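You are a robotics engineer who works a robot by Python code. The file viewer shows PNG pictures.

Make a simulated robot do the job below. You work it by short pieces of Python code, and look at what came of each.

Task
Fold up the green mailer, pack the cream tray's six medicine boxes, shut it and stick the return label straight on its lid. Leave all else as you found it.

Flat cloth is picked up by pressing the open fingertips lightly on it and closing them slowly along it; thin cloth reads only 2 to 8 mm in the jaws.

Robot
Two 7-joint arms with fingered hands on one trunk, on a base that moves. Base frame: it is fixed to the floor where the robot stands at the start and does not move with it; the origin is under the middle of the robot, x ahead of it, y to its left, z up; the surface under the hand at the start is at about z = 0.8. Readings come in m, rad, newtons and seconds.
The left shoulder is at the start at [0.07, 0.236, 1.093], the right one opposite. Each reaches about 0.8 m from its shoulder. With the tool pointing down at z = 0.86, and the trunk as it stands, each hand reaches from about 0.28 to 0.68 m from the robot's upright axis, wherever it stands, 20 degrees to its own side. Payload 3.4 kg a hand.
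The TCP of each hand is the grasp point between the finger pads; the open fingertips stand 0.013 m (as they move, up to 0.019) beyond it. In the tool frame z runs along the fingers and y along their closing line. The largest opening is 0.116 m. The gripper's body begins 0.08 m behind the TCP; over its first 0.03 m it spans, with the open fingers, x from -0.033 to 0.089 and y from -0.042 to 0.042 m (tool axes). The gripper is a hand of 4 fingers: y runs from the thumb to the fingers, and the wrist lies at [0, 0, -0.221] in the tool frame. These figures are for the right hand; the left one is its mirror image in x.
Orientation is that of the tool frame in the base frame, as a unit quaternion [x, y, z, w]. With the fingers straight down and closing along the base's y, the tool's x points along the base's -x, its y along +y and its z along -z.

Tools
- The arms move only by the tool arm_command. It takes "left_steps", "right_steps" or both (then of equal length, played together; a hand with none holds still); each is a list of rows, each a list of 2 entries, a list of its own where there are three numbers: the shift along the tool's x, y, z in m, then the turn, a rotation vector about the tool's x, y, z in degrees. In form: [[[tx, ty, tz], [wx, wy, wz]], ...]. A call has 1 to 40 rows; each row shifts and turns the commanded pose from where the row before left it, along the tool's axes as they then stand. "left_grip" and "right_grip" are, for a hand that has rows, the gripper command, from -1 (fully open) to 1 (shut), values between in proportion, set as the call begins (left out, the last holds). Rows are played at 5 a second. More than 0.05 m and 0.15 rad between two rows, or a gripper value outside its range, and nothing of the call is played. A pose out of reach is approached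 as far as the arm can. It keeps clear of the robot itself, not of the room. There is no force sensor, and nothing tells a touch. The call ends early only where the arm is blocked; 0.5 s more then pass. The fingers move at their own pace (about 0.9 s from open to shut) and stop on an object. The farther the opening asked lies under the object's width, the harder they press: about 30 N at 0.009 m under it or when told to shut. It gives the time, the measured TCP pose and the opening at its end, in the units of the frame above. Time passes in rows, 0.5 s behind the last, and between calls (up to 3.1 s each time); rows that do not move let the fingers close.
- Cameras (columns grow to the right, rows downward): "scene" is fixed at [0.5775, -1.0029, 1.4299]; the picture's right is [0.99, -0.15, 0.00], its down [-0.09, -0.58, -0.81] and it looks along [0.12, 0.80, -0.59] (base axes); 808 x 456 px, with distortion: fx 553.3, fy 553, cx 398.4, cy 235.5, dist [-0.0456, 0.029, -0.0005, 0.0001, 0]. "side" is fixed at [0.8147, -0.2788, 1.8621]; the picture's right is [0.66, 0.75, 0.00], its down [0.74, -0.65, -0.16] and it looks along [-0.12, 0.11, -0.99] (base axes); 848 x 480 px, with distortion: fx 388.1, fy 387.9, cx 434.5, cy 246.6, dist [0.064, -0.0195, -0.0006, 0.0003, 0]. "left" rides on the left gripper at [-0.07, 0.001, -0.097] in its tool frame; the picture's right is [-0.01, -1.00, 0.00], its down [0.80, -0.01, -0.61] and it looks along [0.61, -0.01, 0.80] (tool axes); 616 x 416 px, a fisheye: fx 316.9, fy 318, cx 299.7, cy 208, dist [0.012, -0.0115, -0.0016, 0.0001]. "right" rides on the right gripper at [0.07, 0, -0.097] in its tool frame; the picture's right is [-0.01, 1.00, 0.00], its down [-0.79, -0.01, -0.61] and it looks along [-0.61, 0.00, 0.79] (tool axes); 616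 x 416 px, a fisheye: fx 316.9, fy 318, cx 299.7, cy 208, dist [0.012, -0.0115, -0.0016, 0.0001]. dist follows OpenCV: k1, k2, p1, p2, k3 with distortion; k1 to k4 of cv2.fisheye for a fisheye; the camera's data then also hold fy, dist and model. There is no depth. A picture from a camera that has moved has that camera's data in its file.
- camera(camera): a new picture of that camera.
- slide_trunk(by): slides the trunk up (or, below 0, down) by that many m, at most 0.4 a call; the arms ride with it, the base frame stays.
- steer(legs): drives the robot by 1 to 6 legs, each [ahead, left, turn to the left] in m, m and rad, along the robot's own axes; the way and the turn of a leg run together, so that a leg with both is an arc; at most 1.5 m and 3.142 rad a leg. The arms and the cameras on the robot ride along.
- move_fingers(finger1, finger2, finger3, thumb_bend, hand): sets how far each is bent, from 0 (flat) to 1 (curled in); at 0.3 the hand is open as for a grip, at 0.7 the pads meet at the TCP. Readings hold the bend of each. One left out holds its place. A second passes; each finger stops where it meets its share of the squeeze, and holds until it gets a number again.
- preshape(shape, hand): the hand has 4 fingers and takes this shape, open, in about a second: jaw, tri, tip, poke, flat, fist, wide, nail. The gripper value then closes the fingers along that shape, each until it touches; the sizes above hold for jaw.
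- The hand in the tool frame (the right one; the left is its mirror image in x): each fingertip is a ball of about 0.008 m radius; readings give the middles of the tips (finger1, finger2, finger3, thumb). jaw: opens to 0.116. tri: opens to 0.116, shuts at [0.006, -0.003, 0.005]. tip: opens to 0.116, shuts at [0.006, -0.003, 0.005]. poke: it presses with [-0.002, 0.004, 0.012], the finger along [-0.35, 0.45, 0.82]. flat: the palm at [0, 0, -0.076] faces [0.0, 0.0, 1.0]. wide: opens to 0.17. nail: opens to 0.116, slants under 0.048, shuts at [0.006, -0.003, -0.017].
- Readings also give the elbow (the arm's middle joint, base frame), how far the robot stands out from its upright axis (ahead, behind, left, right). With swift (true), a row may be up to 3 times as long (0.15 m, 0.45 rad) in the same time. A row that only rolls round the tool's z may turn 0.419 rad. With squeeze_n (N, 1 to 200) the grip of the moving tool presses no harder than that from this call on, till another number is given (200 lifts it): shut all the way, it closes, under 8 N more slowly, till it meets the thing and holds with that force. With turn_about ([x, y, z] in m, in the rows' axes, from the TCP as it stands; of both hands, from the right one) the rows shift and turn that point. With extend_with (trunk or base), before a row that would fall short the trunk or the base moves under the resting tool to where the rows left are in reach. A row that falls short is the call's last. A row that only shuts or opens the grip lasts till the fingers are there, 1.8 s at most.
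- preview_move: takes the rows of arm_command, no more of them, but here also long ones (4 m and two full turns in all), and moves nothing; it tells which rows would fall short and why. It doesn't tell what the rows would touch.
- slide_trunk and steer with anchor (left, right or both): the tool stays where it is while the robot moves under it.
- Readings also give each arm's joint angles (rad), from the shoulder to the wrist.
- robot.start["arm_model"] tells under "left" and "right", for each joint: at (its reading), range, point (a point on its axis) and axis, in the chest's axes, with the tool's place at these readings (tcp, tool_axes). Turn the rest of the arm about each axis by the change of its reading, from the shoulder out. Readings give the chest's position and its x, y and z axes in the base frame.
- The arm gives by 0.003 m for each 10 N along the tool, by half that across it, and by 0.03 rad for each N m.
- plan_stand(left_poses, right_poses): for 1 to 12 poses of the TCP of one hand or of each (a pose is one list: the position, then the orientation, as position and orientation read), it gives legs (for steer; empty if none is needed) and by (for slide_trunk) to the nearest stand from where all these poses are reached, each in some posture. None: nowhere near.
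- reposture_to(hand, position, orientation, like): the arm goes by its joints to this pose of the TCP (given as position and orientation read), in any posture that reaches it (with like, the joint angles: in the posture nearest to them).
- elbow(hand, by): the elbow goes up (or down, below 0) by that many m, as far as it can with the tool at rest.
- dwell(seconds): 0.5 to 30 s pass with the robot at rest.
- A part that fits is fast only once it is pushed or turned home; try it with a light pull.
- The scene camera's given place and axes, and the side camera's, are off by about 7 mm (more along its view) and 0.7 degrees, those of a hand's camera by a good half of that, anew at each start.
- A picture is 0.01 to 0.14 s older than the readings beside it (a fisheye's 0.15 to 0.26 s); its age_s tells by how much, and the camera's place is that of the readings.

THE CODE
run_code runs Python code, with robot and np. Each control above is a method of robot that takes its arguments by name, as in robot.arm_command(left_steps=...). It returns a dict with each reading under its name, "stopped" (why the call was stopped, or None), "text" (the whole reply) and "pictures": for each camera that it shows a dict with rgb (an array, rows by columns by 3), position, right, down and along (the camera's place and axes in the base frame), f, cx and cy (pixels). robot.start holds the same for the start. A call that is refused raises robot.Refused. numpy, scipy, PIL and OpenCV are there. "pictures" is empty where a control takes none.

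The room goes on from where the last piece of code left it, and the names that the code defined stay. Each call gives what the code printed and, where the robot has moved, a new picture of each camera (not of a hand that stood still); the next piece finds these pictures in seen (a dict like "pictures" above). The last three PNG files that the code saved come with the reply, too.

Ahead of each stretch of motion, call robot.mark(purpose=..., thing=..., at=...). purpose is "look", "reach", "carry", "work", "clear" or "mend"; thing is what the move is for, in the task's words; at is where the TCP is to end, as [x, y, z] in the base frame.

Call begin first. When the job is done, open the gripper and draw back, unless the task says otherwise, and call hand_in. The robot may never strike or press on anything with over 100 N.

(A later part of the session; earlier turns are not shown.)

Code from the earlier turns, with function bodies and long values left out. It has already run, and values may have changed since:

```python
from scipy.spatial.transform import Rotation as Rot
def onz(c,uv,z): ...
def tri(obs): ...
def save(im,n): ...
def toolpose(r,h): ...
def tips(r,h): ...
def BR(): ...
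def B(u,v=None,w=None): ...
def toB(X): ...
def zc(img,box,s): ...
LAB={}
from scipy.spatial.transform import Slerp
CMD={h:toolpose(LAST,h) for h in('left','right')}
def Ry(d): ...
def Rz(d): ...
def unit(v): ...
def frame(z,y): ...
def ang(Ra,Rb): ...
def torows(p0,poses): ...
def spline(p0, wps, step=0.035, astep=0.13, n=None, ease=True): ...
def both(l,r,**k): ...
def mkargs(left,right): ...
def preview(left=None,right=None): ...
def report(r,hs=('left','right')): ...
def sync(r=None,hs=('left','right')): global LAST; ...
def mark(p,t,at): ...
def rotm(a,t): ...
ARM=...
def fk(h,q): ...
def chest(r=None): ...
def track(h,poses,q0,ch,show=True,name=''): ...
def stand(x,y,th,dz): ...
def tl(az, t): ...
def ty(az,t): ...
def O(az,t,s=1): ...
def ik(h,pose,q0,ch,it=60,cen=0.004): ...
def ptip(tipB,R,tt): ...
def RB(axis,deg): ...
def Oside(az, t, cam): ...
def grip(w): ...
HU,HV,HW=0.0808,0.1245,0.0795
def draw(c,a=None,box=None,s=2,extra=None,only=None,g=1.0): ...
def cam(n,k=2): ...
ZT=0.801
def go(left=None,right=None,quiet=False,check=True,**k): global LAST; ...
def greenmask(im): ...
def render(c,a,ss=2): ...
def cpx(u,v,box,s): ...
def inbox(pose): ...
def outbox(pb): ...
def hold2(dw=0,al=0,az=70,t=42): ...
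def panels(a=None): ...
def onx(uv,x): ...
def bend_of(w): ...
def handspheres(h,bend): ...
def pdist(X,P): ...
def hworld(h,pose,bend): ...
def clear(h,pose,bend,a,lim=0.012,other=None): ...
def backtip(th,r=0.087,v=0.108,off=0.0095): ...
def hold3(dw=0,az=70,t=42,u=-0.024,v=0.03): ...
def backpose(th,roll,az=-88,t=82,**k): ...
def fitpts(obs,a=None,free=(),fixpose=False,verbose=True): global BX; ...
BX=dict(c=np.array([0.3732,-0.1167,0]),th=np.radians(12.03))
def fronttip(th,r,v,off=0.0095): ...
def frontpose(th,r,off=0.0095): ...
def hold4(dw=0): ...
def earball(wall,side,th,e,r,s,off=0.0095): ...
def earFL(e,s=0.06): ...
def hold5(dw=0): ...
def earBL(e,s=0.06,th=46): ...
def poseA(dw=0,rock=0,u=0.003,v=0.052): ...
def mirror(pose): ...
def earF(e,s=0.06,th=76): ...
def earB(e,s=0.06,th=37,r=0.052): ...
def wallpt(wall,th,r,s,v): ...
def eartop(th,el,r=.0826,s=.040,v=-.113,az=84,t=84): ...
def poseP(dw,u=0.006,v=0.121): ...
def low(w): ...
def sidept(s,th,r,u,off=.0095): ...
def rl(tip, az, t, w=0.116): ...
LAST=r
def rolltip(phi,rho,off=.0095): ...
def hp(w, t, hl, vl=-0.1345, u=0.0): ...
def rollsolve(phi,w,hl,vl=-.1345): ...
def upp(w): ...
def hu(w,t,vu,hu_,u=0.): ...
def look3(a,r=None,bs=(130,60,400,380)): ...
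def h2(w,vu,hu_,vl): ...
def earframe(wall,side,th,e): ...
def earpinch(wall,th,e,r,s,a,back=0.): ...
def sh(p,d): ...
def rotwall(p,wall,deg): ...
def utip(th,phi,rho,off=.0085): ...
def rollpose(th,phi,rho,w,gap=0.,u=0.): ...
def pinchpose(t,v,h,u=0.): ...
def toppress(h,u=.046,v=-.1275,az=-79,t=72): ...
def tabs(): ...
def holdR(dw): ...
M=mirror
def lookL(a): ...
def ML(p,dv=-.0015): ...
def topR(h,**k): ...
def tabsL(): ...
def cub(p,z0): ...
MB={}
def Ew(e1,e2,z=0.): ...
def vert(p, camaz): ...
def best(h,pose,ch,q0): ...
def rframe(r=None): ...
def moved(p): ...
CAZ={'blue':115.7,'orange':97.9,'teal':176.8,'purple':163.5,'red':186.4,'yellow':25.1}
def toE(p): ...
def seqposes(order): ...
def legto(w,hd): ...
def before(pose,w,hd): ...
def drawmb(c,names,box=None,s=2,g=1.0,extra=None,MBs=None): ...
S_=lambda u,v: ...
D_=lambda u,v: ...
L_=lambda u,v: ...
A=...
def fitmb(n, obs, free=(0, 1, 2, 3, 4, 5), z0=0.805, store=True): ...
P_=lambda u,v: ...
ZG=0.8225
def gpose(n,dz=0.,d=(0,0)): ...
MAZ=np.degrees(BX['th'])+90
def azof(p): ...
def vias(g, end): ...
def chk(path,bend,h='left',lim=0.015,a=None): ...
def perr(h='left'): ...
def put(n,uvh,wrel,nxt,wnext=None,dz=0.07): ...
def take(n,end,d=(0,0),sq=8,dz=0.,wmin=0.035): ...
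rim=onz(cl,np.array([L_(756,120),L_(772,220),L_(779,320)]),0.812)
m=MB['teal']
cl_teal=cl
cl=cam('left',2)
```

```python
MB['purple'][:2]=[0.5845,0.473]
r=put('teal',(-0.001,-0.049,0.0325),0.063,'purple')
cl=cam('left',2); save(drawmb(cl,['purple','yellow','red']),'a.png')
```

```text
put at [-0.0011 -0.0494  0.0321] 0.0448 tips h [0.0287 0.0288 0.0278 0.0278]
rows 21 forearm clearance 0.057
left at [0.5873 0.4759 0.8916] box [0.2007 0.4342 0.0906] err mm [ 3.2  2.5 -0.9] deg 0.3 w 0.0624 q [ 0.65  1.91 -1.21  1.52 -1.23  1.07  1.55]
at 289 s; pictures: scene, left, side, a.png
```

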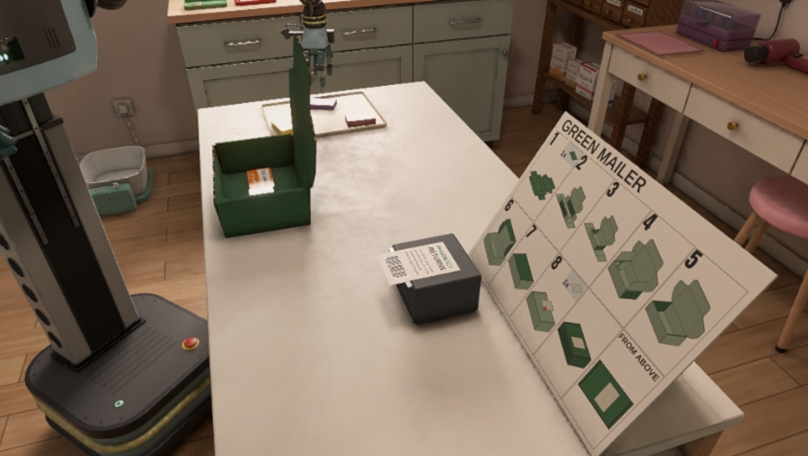

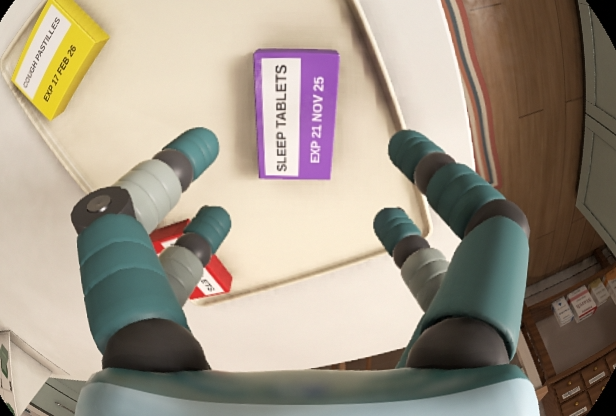

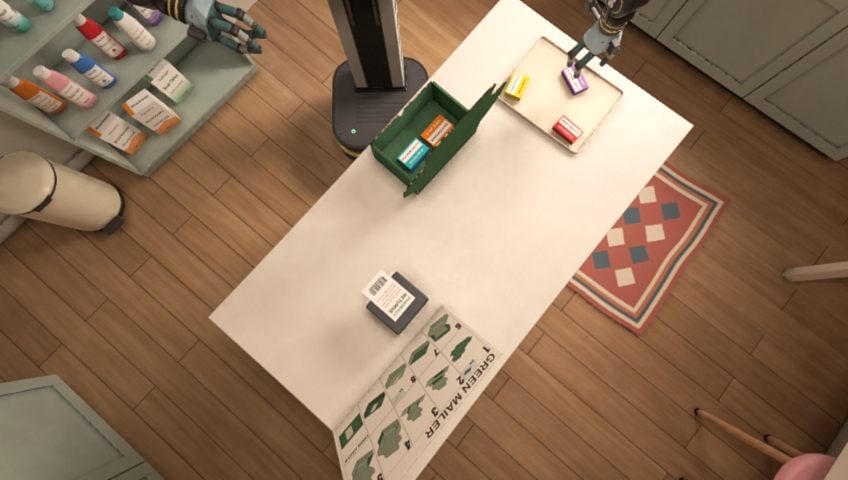

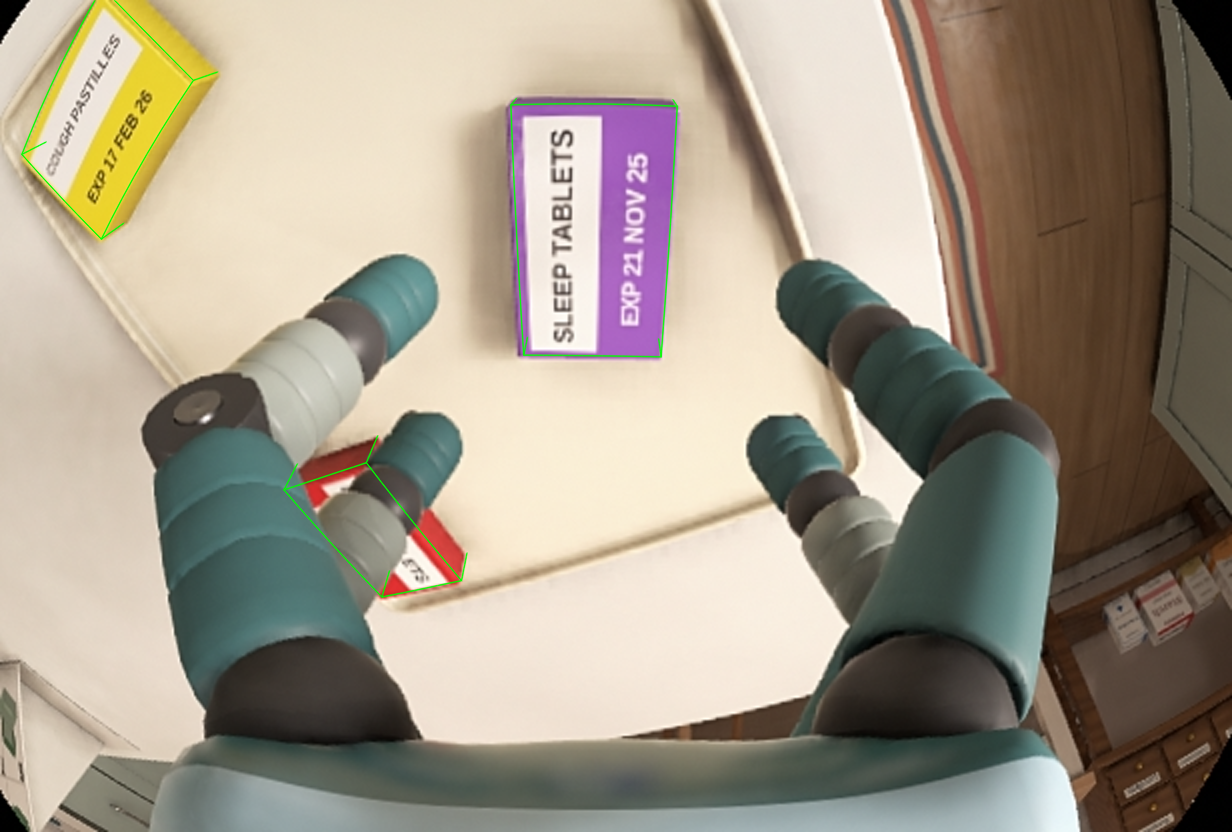

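```python
LEN={'yellow','red'}; CAZ['red']=96
def gpose(n,dz=0.,d=(0,0)):
    m=MB[n]; az=CAZ[n]+((m[2]+(90 if n in LEN else 0)-CAZ[n]+90)%180-90); return vert([m[0]+d[0],m[1]+d[1],ZG+dz],az)
EM=BR()@np.array([0.004,0.0025,-0.0003])
def grasp(n,d=(0,0),sq=8,dz=0.,wopen=None,wmin=0.035):
    e=perr(); g=gpose(n,dz,d); mark('reach',n+' medicine box',g[0]); g=(g[0]-e*[1,1,0.5],g[1]); k={} if wopen is None else dict(left_grip=grip(wopen))
    r=go(left=spline(CMD['left'],[(g[0]+[0,0,0.03],g[1]),g],step=0.035),quiet=True,**k); print('at',np.round(toolpose(r,'left')[0],4),r['left_width'],'tips z',np.round(tips(r,'left')[:,2],4))
    r=go(left=[g],left_grip=1,squeeze_n=sq,quiet=True); print('width',r['left_width'],'tips z',np.round(tips(r,'left')[:,2],4),r['left_bend'])
    if r['left_width']<wmin: raise RuntimeError('missed')
    return r
def carry(n,uvh,az=None):
    g=CMD['left']; p=vert(B(uvh)-EM,az or MAZ); over=vert(np.r_[p[0][:2],ZT+0.108],azof(p)); mid=vert(np.r_[p[0][:2],p[0][2]+0.025],azof(p))
    mark('carry',n+' medicine box',B(uvh))
    path=spline(g,vias(g,over)+[over,mid,p],step=0.042); chk(path,bend_of(LAST['left_width']),lim=0.01)
    r=go(left=path,quiet=True); print('put at',np.round(toB(toolpose(r,'left')[0]),4),r['left_width'],'tips h',np.round(tips(r,'left')[:,2]-ZT,4)); return r
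def onward(n,wrel,nxt,dz=0.07,d=(0,0)):
    p=CMD['left']; up=vert(np.r_[p[0][:2],ZT+0.105],azof(p)); hv=gpose(nxt,dz,d); W=vias(gpose(nxt),p)[1:][::-1]
    path=[p]+spline(p,[up]+W+[hv],step=0.045); chk(path,bend_of(wrel),lim=0.006)
    mark('reach',nxt+' medicine box',hv[0]); return go(left=path,left_grip=grip(wrel),squeeze_n=200)
grasp('purple',dz=-0.002,d=(-0.0003,-0.001))
carry('purple',(0,0.051,0.003+0.018+0.0155+0.0005))
r=onward('purple',0.062,'red')
cl=cam('left',2); save(drawmb(cl,['yellow','red']),'a.png')
```

```text
at [0.5835 0.4712 0.8201] 0.0624 tips z [0.8162 0.8154 0.8155 0.8157]
width 0.0404 tips z [0.8146 0.8149 0.8157 0.8159] [0.56, 0.56, 0.56, 0.56]
rows 18 forearm clearance 0.061
put at [-0.0009  0.0489  0.0389] 0.0403 tips h [0.0335 0.0335 0.0344 0.0349]
rows 17 forearm clearance 0.063
left at [0.6847 0.3522 0.8906] box [0.2813 0.299  0.0896] err mm [ 2.6  3.7 -1.9] deg 0.4 w 0.0615 q [ 0.77  1.32 -0.78  1.1  -1.73  1.5   0.51]
at 301 s; pictures: scene, left, side, a.png
```

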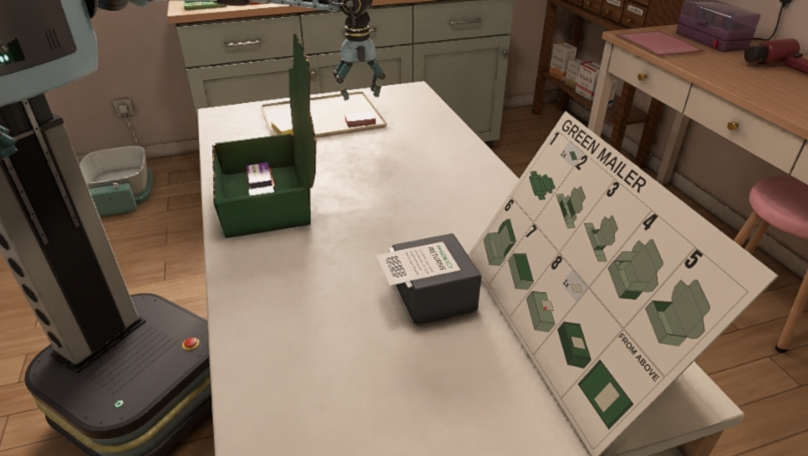

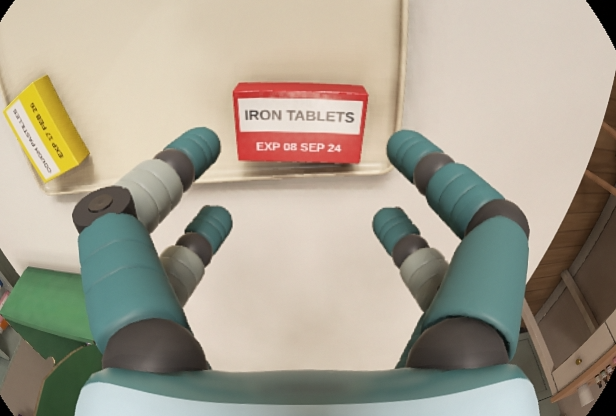

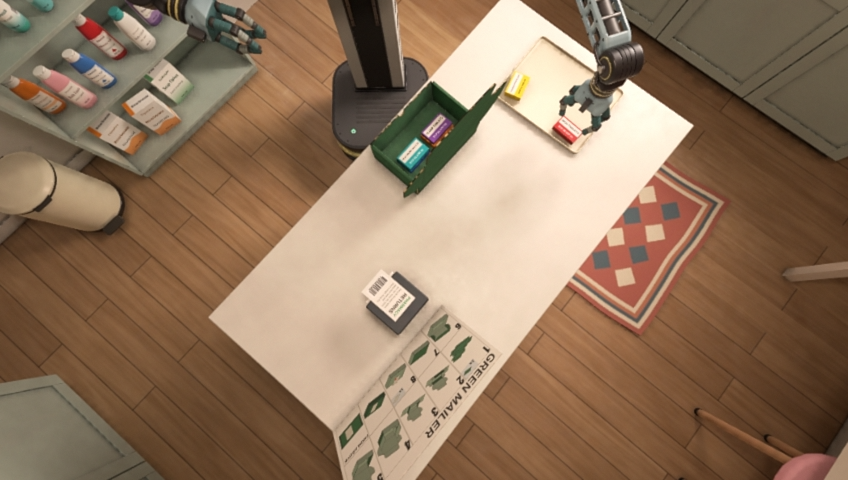

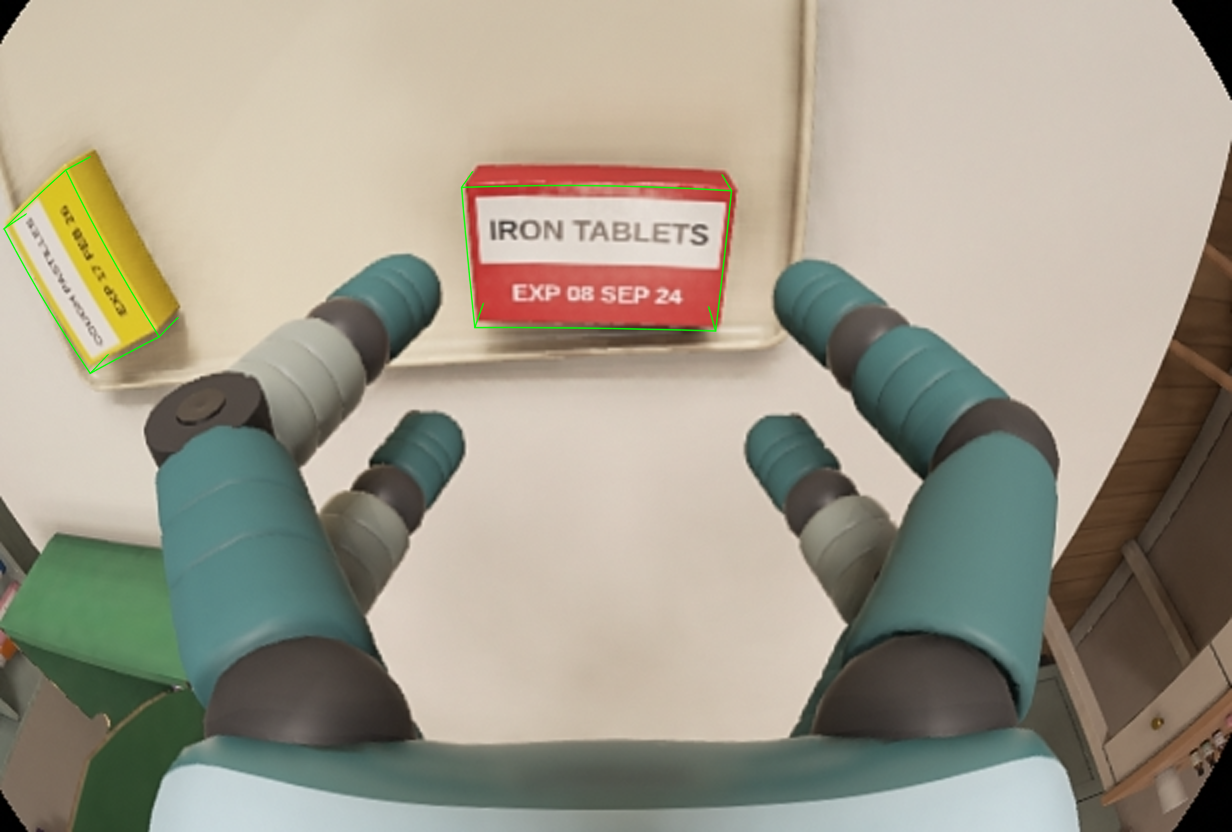

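```python
fitmb('red',[(cl,L_(*p),'t') for p in[(464,183),(737,189),(718,327),(477,321)]]+[(cl,L_(*p),'b') for p in[(479,165),(728,173)]])
rim=onz(cl,np.array([L_(795,180),L_(788,260),L_(700,340),L_(520,347)]),0.811); m=MB['red']; print(np.round((rim-[m[0],m[1],0])@Rz(m[2])*1000)[:,:2].tolist())
r=grasp('red',d=(-0.0015,0.0005),wopen=0.087,dz=0.0005,wmin=0.06)
g=CMD['left']; over=vert(B(-0.001,-0.049,0.108)-EM,MAZ)
mark('carry','red medicine box',over[0]); path=spline(g,vias(g,over)+[over],step=0.042); chk(path,0.46,lim=0.01); r=go(left=path)
cl=cam('left',2); save(draw(cl,A,None,2,g=0.7,only=['base']),'a.png')
```

```text
red [0.6837 0.35   5.0959 0.0747 0.0442 0.0174 0.805 ] shift [1.1 1.8] res px [1.1 0.3 0.6 0.3 0.9 0.7]
[[57.0, 23.0], [59.0, -3.0], [34.0, -34.0], [-26.0, -38.0]]
at [0.684  0.3479 0.8236] 0.0865 tips z [0.819  0.8193 0.8184 0.8186]
width 0.0692 tips z [0.8188 0.8182 0.8182 0.8181] [0.45, 0.46, 0.46, 0.47]
rows 18 forearm clearance 0.058
left at [ 0.4497 -0.0294  0.9079] box [-0.0011 -0.049   0.1069] err mm [ 3.9  2.5 -1.4] deg 0.1 w 0.0685 q [ 1.    0.62 -1.    1.68 -2.02  1.8   1.69]
at 308 s; pictures: scene, left, side, a.png
```

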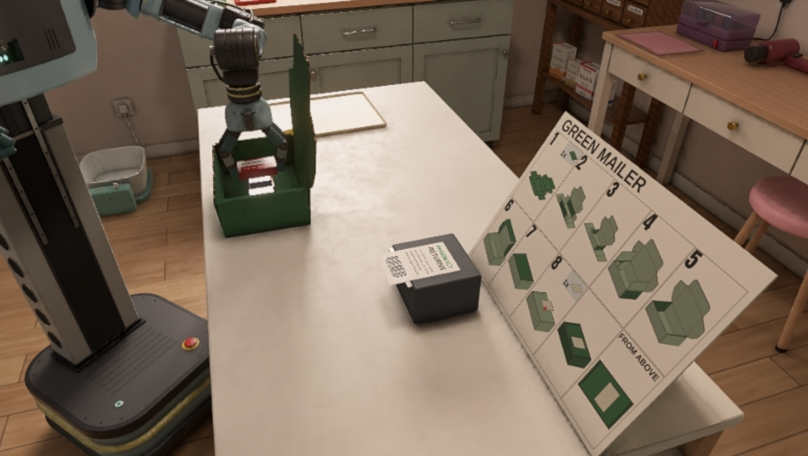

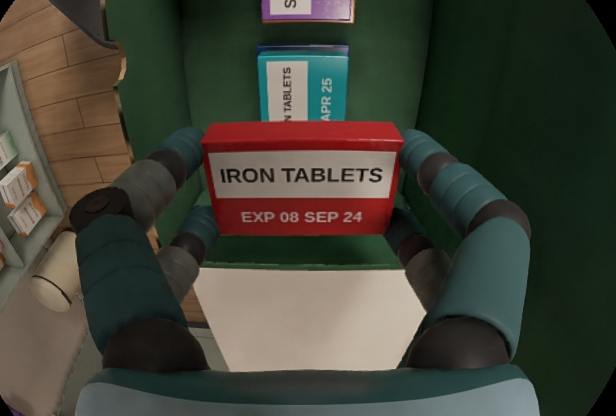

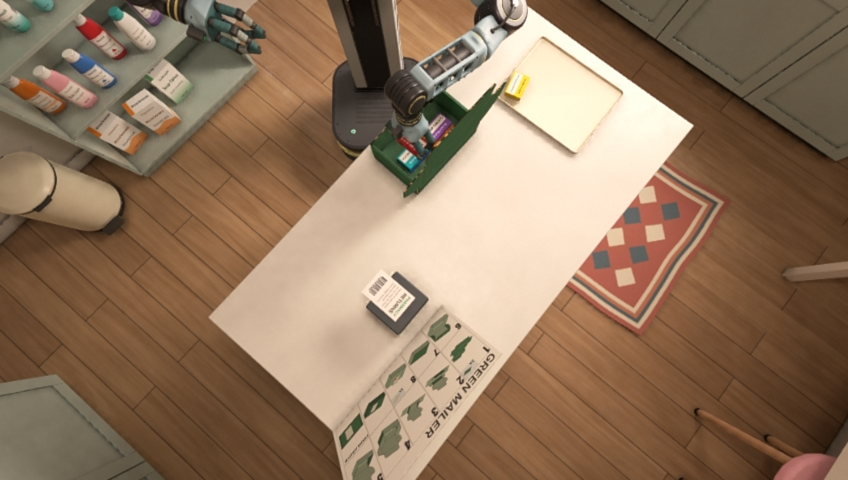

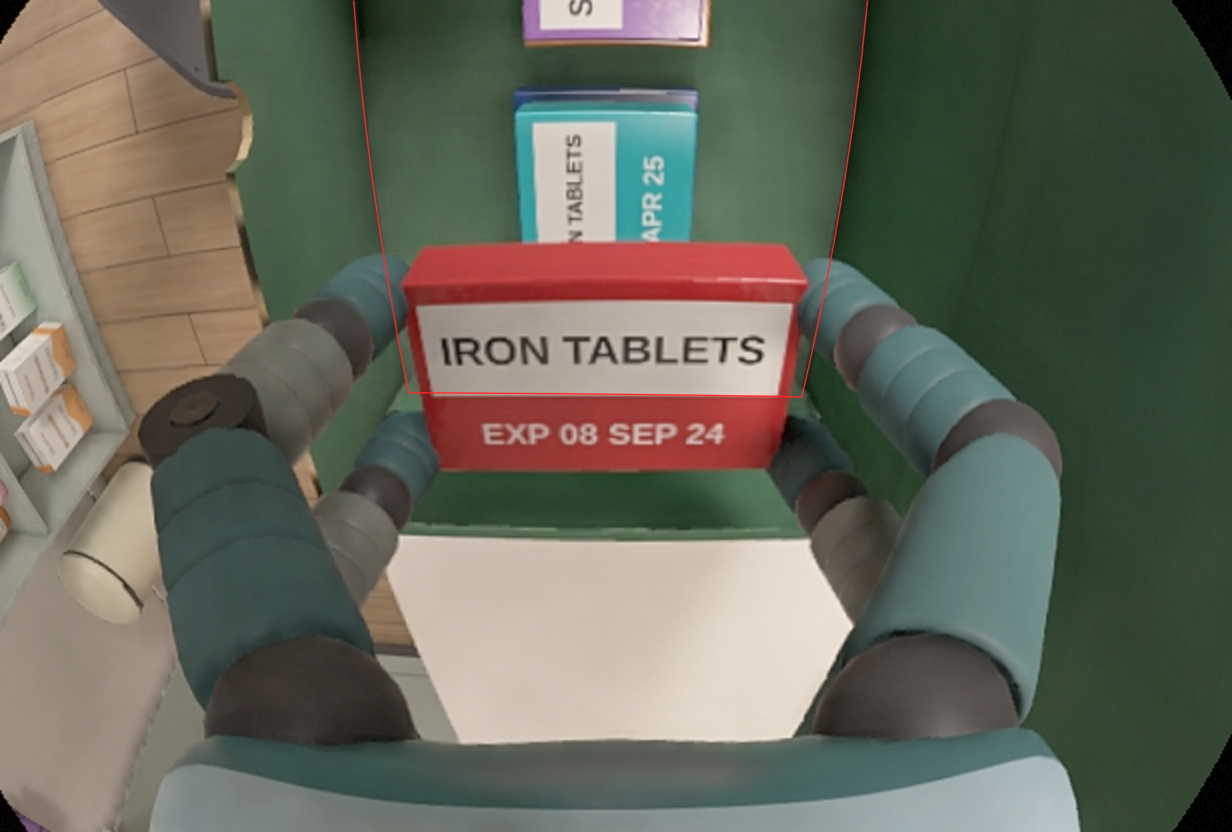

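```python
MB['yellow'][:3]=[0.4865,0.3325,-66.5]
p=vert(B(-0.001,-0.049,0.0495)-EM,MAZ); mark('carry','red medicine box',p[0])
r=go(left=spline(CMD['left'],[p],step=0.025),quiet=True); print('put at',np.round(toB(toolpose(r,'left')[0]),4),r['left_width'],'tips h',np.round(tips(r,'left')[:,2]-ZT,4))
r=onward('red',0.084,'yellow',dz=0.065,d=(0.005,0.002))
cl=cam('left',2); save(drawmb(cl,['yellow']),'a.png'); save(zc(cl['rgb'],(170,10,430,230),5),'b.png')
```

```text
put at [-0.0012 -0.0489  0.0514] 0.0685 tips h [0.0466 0.0459 0.0459 0.0469]
rows 21 forearm clearance 0.057
left at [0.4935 0.3365 0.8866] box [0.0897 0.3081 0.0856] err mm [ 2.2  1.7 -0.9] deg 0.2 w 0.086 q [ 0.63  1.97 -1.12  2.11 -1.5   1.02 -0.27]
at 315 s; pictures: scene, left, side, a.png, b.png
```

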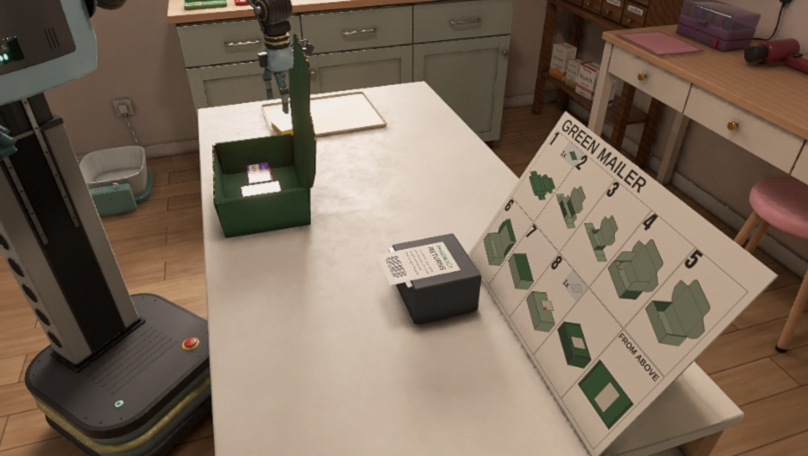

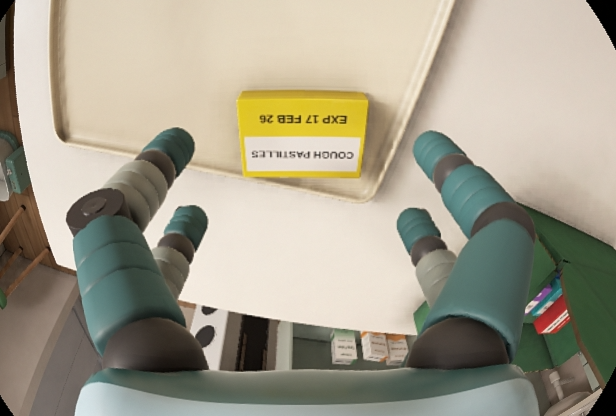

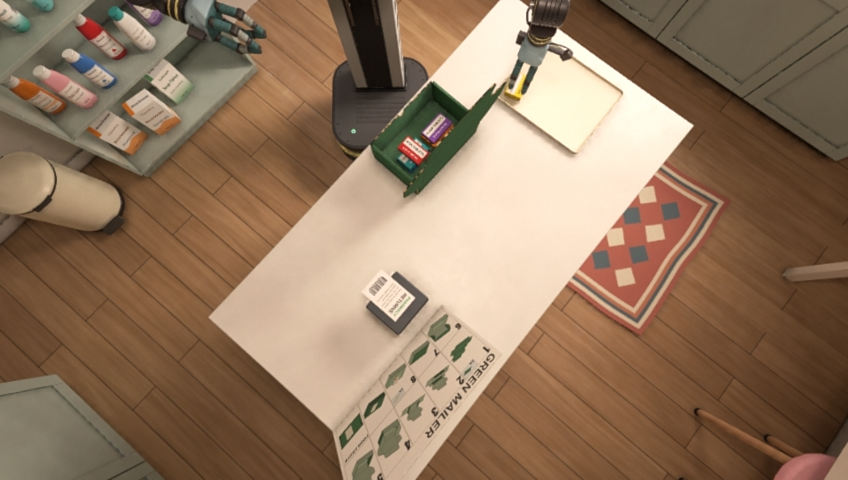

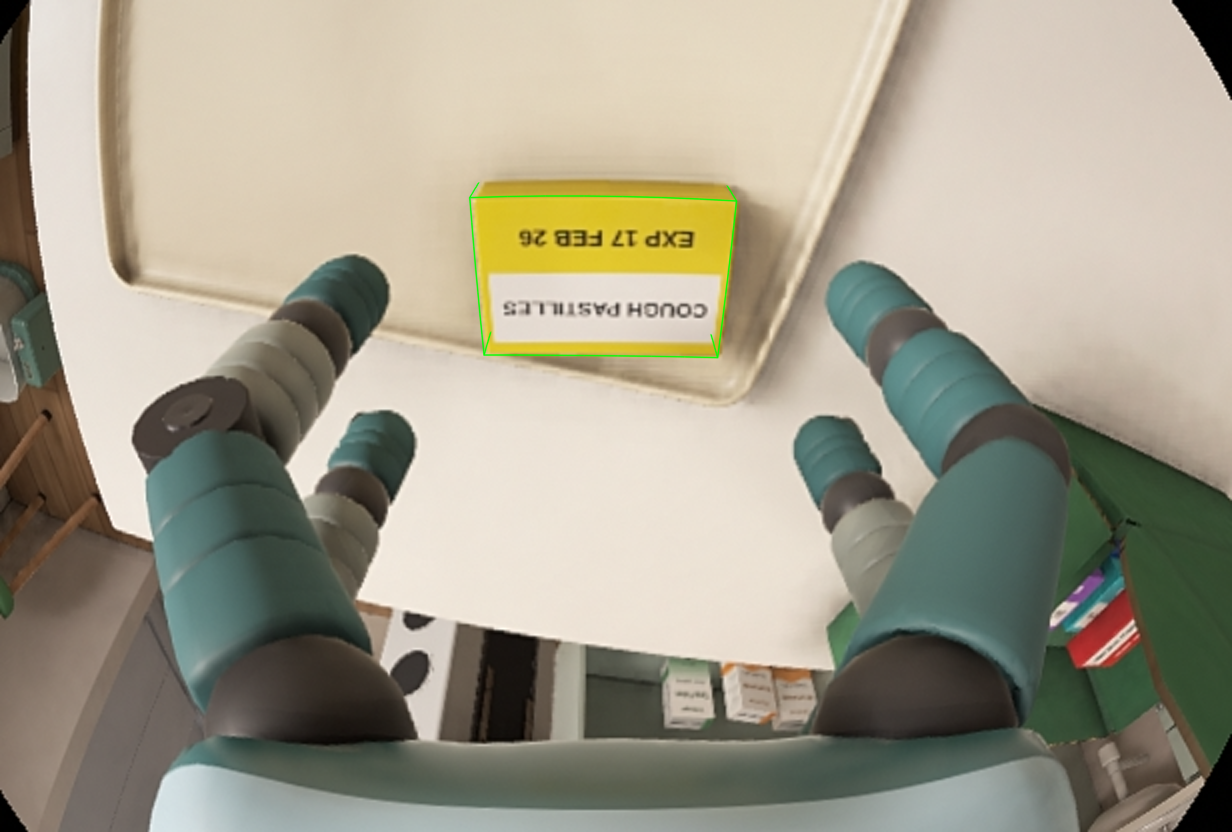

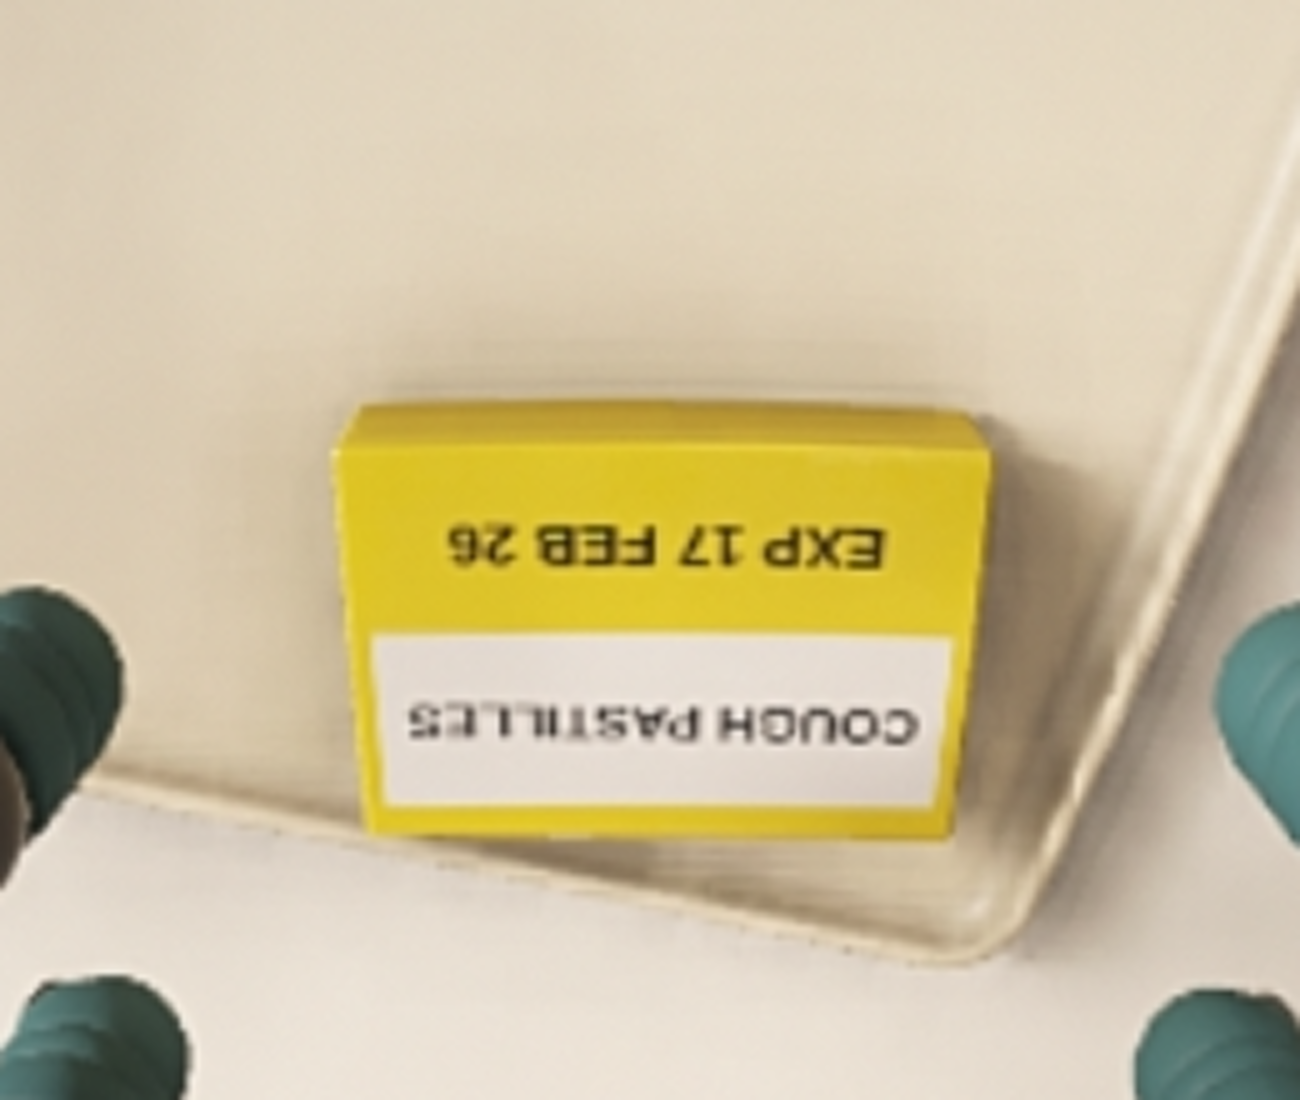

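```python
Y_=lambda u,v:np.ravel(cpx(u,v,(170,10),5))
fitmb('yellow',[(cl,Y_(*p),'t') for p in[(334,450),(994,454),(954,838),(366,832)]]+[(cl,Y_(*p),'b') for p in[(360,406),(972,414)]])
m=MB['yellow']
for z in (0.810,0.815):
    rim=onz(cl,np.array([Y_(1215,470),Y_(1150,600),Y_(1070,790),Y_(1010,915),Y_(900,935),Y_(600,868),Y_(330,810),Y_(120,770)]),z); print(z,np.round((rim-[m[0],m[1],0])@Rz(m[2])*1000)[:,:2].tolist())
cd=cam('side',3); cs=cam('scene',3)
# rim height from two hand views of the same outer corner
print(tri([(cl,Y_(985,955)),(cl_teal,L_(108,256))]))
save(zc(cs['rgb'],(255,85,400,145),8),'a.png')
```

```text
yellow [ 4.87700e-01  3.32000e-01 -6.62942e+01  7.25000e-02  4.96000e-02
  1.60000e-02  8.05000e-01] shift [ 1.2 -0.5] res px [0.3 0.7 0.5 0.6 0.5 0.2]
0.81 [[66.0, 21.0], [60.0, 4.0], [54.0, -24.0], [49.0, -44.0], [33.0, -48.0], [-8.0, -37.0], [-43.0, -28.0], [-72.0, -22.0]]
0.815 [[64.0, 23.0], [59.0, 6.0], [52.0, -21.0], [47.0, -41.0], [32.0, -44.0], [-8.0, -34.0], [-42.0, -25.0], [-70.0, -19.0]]
(array([0.45905202, 0.26942142, 0.80714125]), [array([-1. , -1.8]), array([-1.7,  0. ])])
at 315 s; pictures: a.png
```

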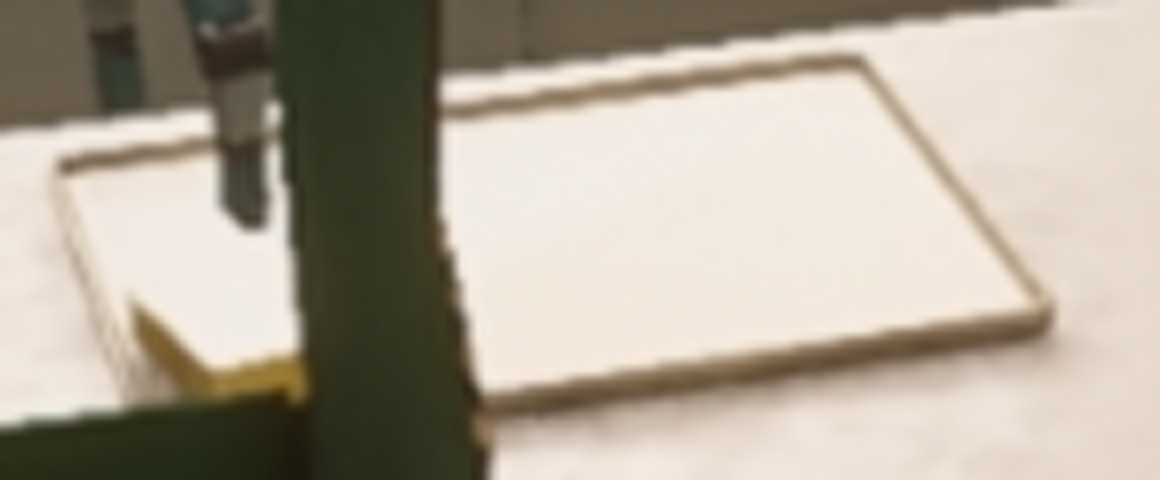

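```python
d=Rz(m[2])@np.array([-0.0028,0.0015,0])
r=grasp('yellow',d=d[:2],dz=0.0012,wmin=0.06)
g=CMD['left']; over=vert(B(0.0,0.051,0.108)-EM,MAZ)
mark('carry','yellow medicine box',over[0]); path=spline(g,vias(g,over)+[over],step=0.042); chk(path,0.46,lim=0.01); r=go(left=path)
cl=cam('left',2); save(draw(cl,A,None,2,g=0.7,only=['base','F','B','iL','iR']),'a.png')
```

```text
at [0.4879 0.3357 0.8243] 0.086 tips z [0.8191 0.8193 0.8199 0.8195]
width 0.0661 tips z [0.8184 0.8183 0.8183 0.818 ] [0.46, 0.46, 0.48, 0.48]
rows 15 forearm clearance 0.067
left at [0.437  0.068  0.9085] box [-0.0011  0.0492  0.1075] err mm [ 2.9  0.7 -0.8] deg 0.3 w 0.0655 q [ 0.82  0.97 -0.9   2.04 -1.92  1.76  1.71]
at 322 s; pictures: scene, left, side, a.png
```

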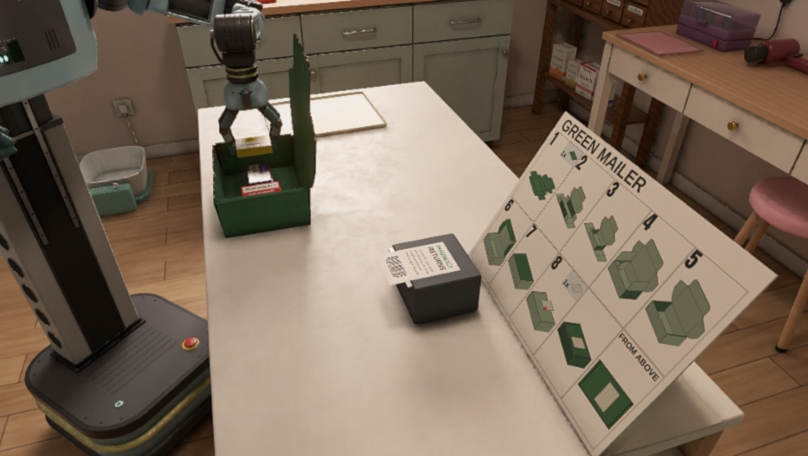

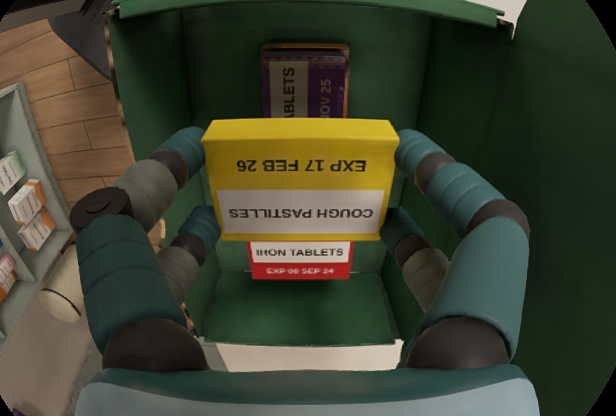

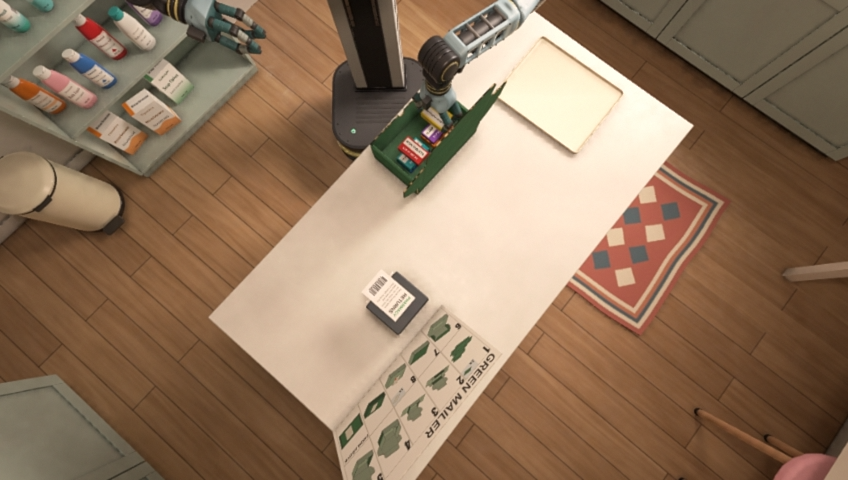

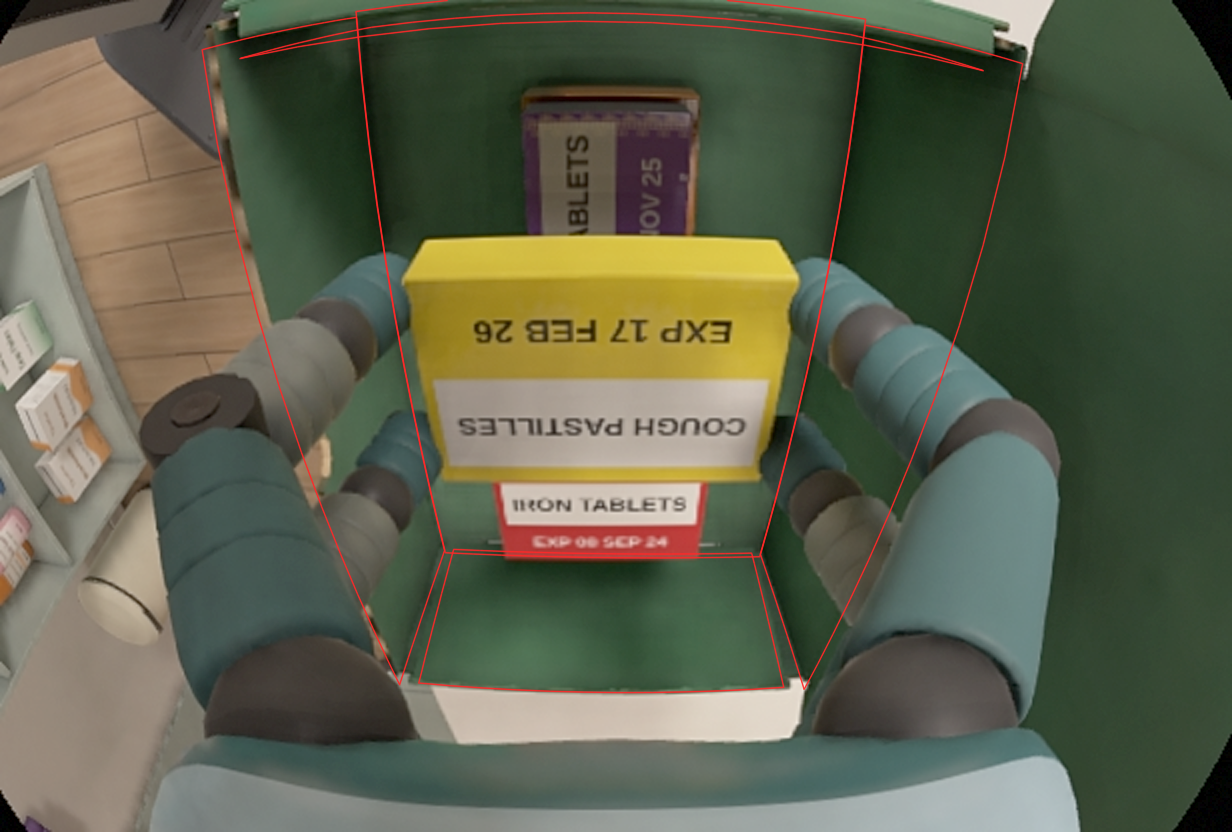

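```python
print(HU,HV,HW)
def hinge(b=None):
    b=np.radians(A['B'] if b is None else b); return np.array([HU+HW*np.cos(b),0,0.002+HW*np.sin(b)])
def lidax(phi):
    f=np.radians(phi); return np.array([-np.cos(f),0,np.sin(f)]),np.array([-np.sin(f),0,-np.cos(f)])
def Aof(phi,w=0,t=0,**k):
    a=dict(A); a.update(k); a.update(lid=180-a['B']-phi,wL=w,wR=w,tuck=t); return a
F1=np.array([0.019,0.008,0.005])
def wingpose(phi,th,d,a=0.10,off=0.009,az=78,tilt=65):   # right hand
    ea,en=lidax(phi); eo=np.array([0,-1.,0]); t=np.radians(th)
    c=hinge()+a*ea+0.114*eo+d*(np.cos(t)*eo+np.sin(t)*en)+off*(np.sin(t)*eo-np.cos(t)*en)
    return ptip(c,O(az,tilt,1),F1)
def tuckpt(phi,tau,s,off=0.009,v=0,b=None):
    ea,en=lidax(phi); t=np.radians(tau); return hinge(b)+0.1585*ea+s*(np.cos(t)*ea+np.sin(t)*en)+off*(np.sin(t)*ea-np.cos(t)*en)+[0,v,0]
WP=[(95,0,0.058),(85,20,0.052),(78,45,0.046),(76,70,0.042),(74,96,0.040),(60,96,0.04),(48,96,0.04),(38,96,0.04)]
wr=[wingpose(*w) for w in WP]; wl=[M(p) for p in wr]
for w,p in zip(WP,wr): print(w,np.round(toB(p[0]),3),clear('right',p,0.7,Aof(w[0],w[1]),0.008))
TK=[(38,0,0.058,0),(36,35,0.052,15),(35,70,0.046,35),(33,105,0.04,50),(18,105,0.035,55)]
def tk(h,az): 
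    P=[ptip(tuckpt(f,t,s,v=-0.03),O(az,tl_,1),[0,0,0.005]) for f,t,s,tl_ in TK]; return P if h=='right' else [M(p) for p in P]
lc=0.5*(LAB['lab_FL']+LAB['lab_FR']); ld=unit((LAB['lab_BL']+LAB['lab_BR']-LAB['lab_FL']-LAB['lab_FR'])*[1,1,0]); laz=np.degrees(np.arctan2(ld[1],ld[0])-BX['th']); print('label az',laz)
def labposes(s): return [(lc-ld*0.06,O(laz,90,s)),(lc+ld*0.008,O(laz,90,s)),(lc+[0,0,.05],O(laz,85,s)),(B(-0.045,-0.018,0.17),O(0,70,s)),(B(-0.045,-0.018,0.125),O(0,66,s))]
qR=np.array(LAST['right_joint angles']); qL=qR*0
qL0=np.array([0.55,2.08,-1.0,2.4,-0.169,0.686,1.054])
def run(h,poses,q,ch,name):
    rg=ARM[h]['rg']; prev=poses[0]; q=ik(h,prev,q,ch,it=100)[0]; E=0; mg=np.ones(7)*9; q4=[]
    for p in poses:
        for pp in spline(prev,[p],step=0.05,astep=0.14,ease=False):
            q,e,a,P=ik(h,pp,q,ch,it=20); E=max(E,e+.2*a); mg=np.minimum(mg,np.minimum(q-rg[:,0],rg[:,1]-q)); q4.append(q[3])
        prev=p
    print('   ',name,h,'err %.0f'%(E*1000),'min margin j%d %.2f'%(mg.argmin()+1,mg.min()),'q4 %.2f-%.2f'%(min(q4),max(q4)),np.round(q,2),'elbowE',np.round(toE(P[3]),2),round(P[3][2],2)); return q
for (e1,e2) in [(0.0,-0.08),(-0.04,-0.08),(-0.04,-0.14)]:
    w=Ew(e1,e2); ch=stand(w[0],w[1],np.radians(8.5),0.1); print(e1,e2)
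    q=run('right',wr,qR,ch,'wing'); ql=run('left',wl,q,ch,'wing')
    for az in(0,30): run('right',tk('right',az),q,ch,'tuck%d'%az); run('left',tk('left',az),ql,ch,'tuck%d'%az)
    for s in(1,-1): run('right',labposes(s),q,ch,'label%d'%s)
```

```text
0.0808 0.1245 0.0795
(95, 0, 0.058) [ 0.123 -0.184  0.175] wR~f1.1 -4; wR~f1.2 -3
(85, 20, 0.052) [ 0.087 -0.178  0.175] wR~f4.tip 1; wR~f1.tip 1
(78, 45, 0.046) [ 0.059 -0.165  0.168] wR~f1.tip 1; wR~f4.tip 3
(76, 70, 0.042) [ 0.046 -0.149  0.164] wR~f1.tip 1; wR~f1.2 5
(74, 96, 0.04) [ 0.039 -0.13   0.161] lid~f2.tip 6; wR~f1.tip 1; wR~f1.2 5
(60, 96, 0.04) [ 0.02  -0.13   0.142] lid~f2.tip 8; wR~f1.tip 1; wR~f1.2 5
(48, 96, 0.04) [ 0.008 -0.13   0.123] wR~f1.tip 1; wR~f1.2 5
(38, 96, 0.04) [ 0.001 -0.13   0.105] wR~f1.tip 1; wR~f1.2 5; oR~f4.tip 7
label az 0.9157858264857546
0.0 -0.08
    wing right err 1 min margin j1 0.00 q4 1.40-1.90 [-1.15  2.43  0.31  1.89  0.99  0.64  0.38] elbowE [ 0.27 -0.49] 1.26
    wing left err 4 min margin j1 0.00 q4 1.22-1.78 [-1.12  2.31  0.25  1.77  0.68  0.78  0.58] elbowE [0.25 0.36] 1.25
    tuck0 right err 155 min margin j1 0.00 q4 2.10-2.51 [-1.15  2.57  0.82  2.51  0.47 -1.08  2.21] elbowE [ 0.3  -0.45] 1.27
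    tuck0 left err 102 min margin j1 0.00 q4 2.06-2.51 [-1.15  2.57  0.69  2.51  0.38 -1.15  2.25] elbowE [0.29 0.29] 1.27
    tuck30 right err 84 min margin j1 0.00 q4 2.10-2.51 [-1.15  2.57  0.64  2.51  0.04 -0.89  2.09] elbowE [ 0.29 -0.45] 1.27
    tuck30 left err 32 min margin j1 0.00 q4 2.06-2.51 [-1.15  2.57  0.44  2.51 -0.21 -0.98  2.22] elbowE [0.29 0.3 ] 1.27
    label1 right err 186 min margin j1 0.00 q4 1.82-2.51 [-1.15  2.57  0.52  2.51  2.86  1.16 -0.67] elbowE [ 0.29 -0.45] 1.27
    label-1 right err 0 min margin j4 0.20 q4 1.49-2.31 [ 0.05  0.16 -1.17  2.11 -0.93 -1.47 -2.08] elbowE [ 0.09 -0.33] 0.92
-0.04 -0.08
    wing right err 0 min margin j4 0.78 q4 1.14-1.73 [ 1.03  1.05 -1.5   1.72 -0.61  0.58  1.6 ] elbowE [ 0.17 -0.54] 1.11
    wing left err 0 min margin j6 0.77 q4 0.88-1.60 [ 0.99  1.13 -1.43  1.6  -0.52  0.8   1.46] elbowE [0.15 0.39] 1.12
    tuck0 right err 0 min margin j6 0.31 q4 1.73-2.19 [ 1.57  0.06 -2.15  2.12  0.48 -1.7   2.31] elbowE [ 0.3  -0.31] 1.18
    tuck0 left err 0 min margin j4 0.12 q4 1.89-2.39 [ 1.43  0.45 -2.13  2.32  0.18 -1.69  2.09] elbowE [0.28 0.25] 1.14
    tuck30 right err 59 min margin j2 0.00 q4 1.93-2.35 [ 1.65  0.42 -2.29  2.31  0.06 -1.21  2.  ] elbowE [ 0.29 -0.41] 1.2
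    tuck30 left err 103 min margin j3 0.00 q4 1.79-2.48 [ 1.38  0.93 -2.11  2.42 -0.1  -0.99  1.6 ] elbowE [0.2  0.36] 1.14
    label1 right err 0 min margin j4 0.31 q4 1.33-2.20 [ 0.35  0.22 -1.26  2.04 -0.69 -1.57  1.2 ] elbowE [ 0.13 -0.35] 0.94
    label-1 right err 0 min margin j6 0.27 q4 1.32-2.20 [ 0.49  0.26 -1.36  2.04 -0.6  -1.64 -1.84] elbowE [ 0.16 -0.36] 0.96
-0.04 -0.14
    wing right err 0 min margin j4 0.76 q4 1.21-1.75 [ 1.1   0.92 -1.59  1.74 -0.68  0.44  1.72] elbowE [ 0.2  -0.58] 1.11
    wing left err 0 min margin j4 0.56 q4 0.59-1.49 [ 1.01  1.19 -1.45  1.48 -0.44  0.96  1.35] elbowE [0.14 0.34] 1.13
    tuck0 right err 0 min margin j2 0.28 q4 1.54-1.98 [ 1.54 -0.12 -2.09  1.92  0.57 -1.69  2.27] elbowE [ 0.3  -0.32] 1.17
    tuck0 left err 2 min margin j4 0.00 q4 2.00-2.51 [ 1.25  0.81 -2.03  2.44 -0.05 -1.58  1.87] elbowE [0.22 0.28] 1.12
    tuck30 right err 53 min margin j2 0.00 q4 1.75-2.20 [ 1.61  0.2  -2.2   2.17  0.19 -1.26  2.  ] elbowE [ 0.3  -0.41] 1.19
    tuck30 left err 116 min margin j3 0.00 q4 1.80-2.46 [ 1.73  1.1  -2.5   2.46 -0.25 -0.8   1.74] elbowE [0.17 0.33] 1.19
    label1 right err 0 min margin j6 0.35 q4 1.40-2.08 [ 0.37  0.01 -1.29  1.83 -0.74 -1.58  1.2 ] elbowE [ 0.13 -0.35] 0.94
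    label-1 right err 0 min margin j6 0.28 q4 1.40-2.08 [ 0.47  0.03 -1.36  1.83 -0.66 -1.64 -1.86] elbowE [ 0.16 -0.36] 0.95
at 322 s; pictures: none, as the robot has not moved
```

```python
STL=(Ew(-0.04,-0.078),np.radians(8.5))
R1=Rz(8.5); Rw=M(wingpose(95,0,0.058))[1]
parkW=(STL[0]+R1@np.array([0.29,0.39,1.0]),Rw); park=before(parkW,*STL); print(np.round(toB(park[0]),3))
e=perr(); p=vert(B(0.0,0.050,0.0505)-e*[1,1,0],MAZ); up=vert(np.r_[p[0][:2],ZT+0.115],MAZ)
mid=(B(0.0,0.17,0.17),Slerp([0,1],Rot.from_matrix([up[1],park[1]]))(0.45).as_matrix())
path=[p]+spline(p,[up,mid,park],step=0.045); chk(path,bend_of(0.082),lim=0.012); preview(left=spline(CMD['left'],[p],step=0.025)+path)
mark('carry','yellow medicine box',p[0])
r=go(left=spline(CMD['left'],[p],step=0.025),quiet=True); print('put at',np.round(toB(toolpose(r,'left')[0]),4),r['left_width'],'tips h',np.round(tips(r,'left')[:,2]-ZT,4))
mark('clear','yellow medicine box',park[0]); r=go(left=path,left_grip=grip(0.082),squeeze_n=200)
cd=cam('side',3); save(draw(cd,A,(360,60,520,210),6,only=['base','F','wR','wL']),'a.png')
```

```text
[0.025 0.255 0.199]
rows 16 forearm clearance 0.048
every row is in reach
left fingertips at the last pose, as now bent (base frame): [[0.411, 0.268, 1.036], [0.445, 0.25, 1.036], [0.461, 0.28, 0.961], [0.428, 0.298, 0.961]]
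put at [0.0002 0.0508 0.0516] 0.0654 tips h [0.0467 0.0467 0.0466 0.0476]
left at [0.4385 0.2784 0.9998] box [0.0276 0.2577 0.1988] err mm [ 2.8  2.2 -0.2] deg 0.1 w 0.0819 q [ 0.65  2.02 -1.32  1.78 -0.12  1.39  0.95]
at 329 s; pictures: scene, left, side, a.png
```

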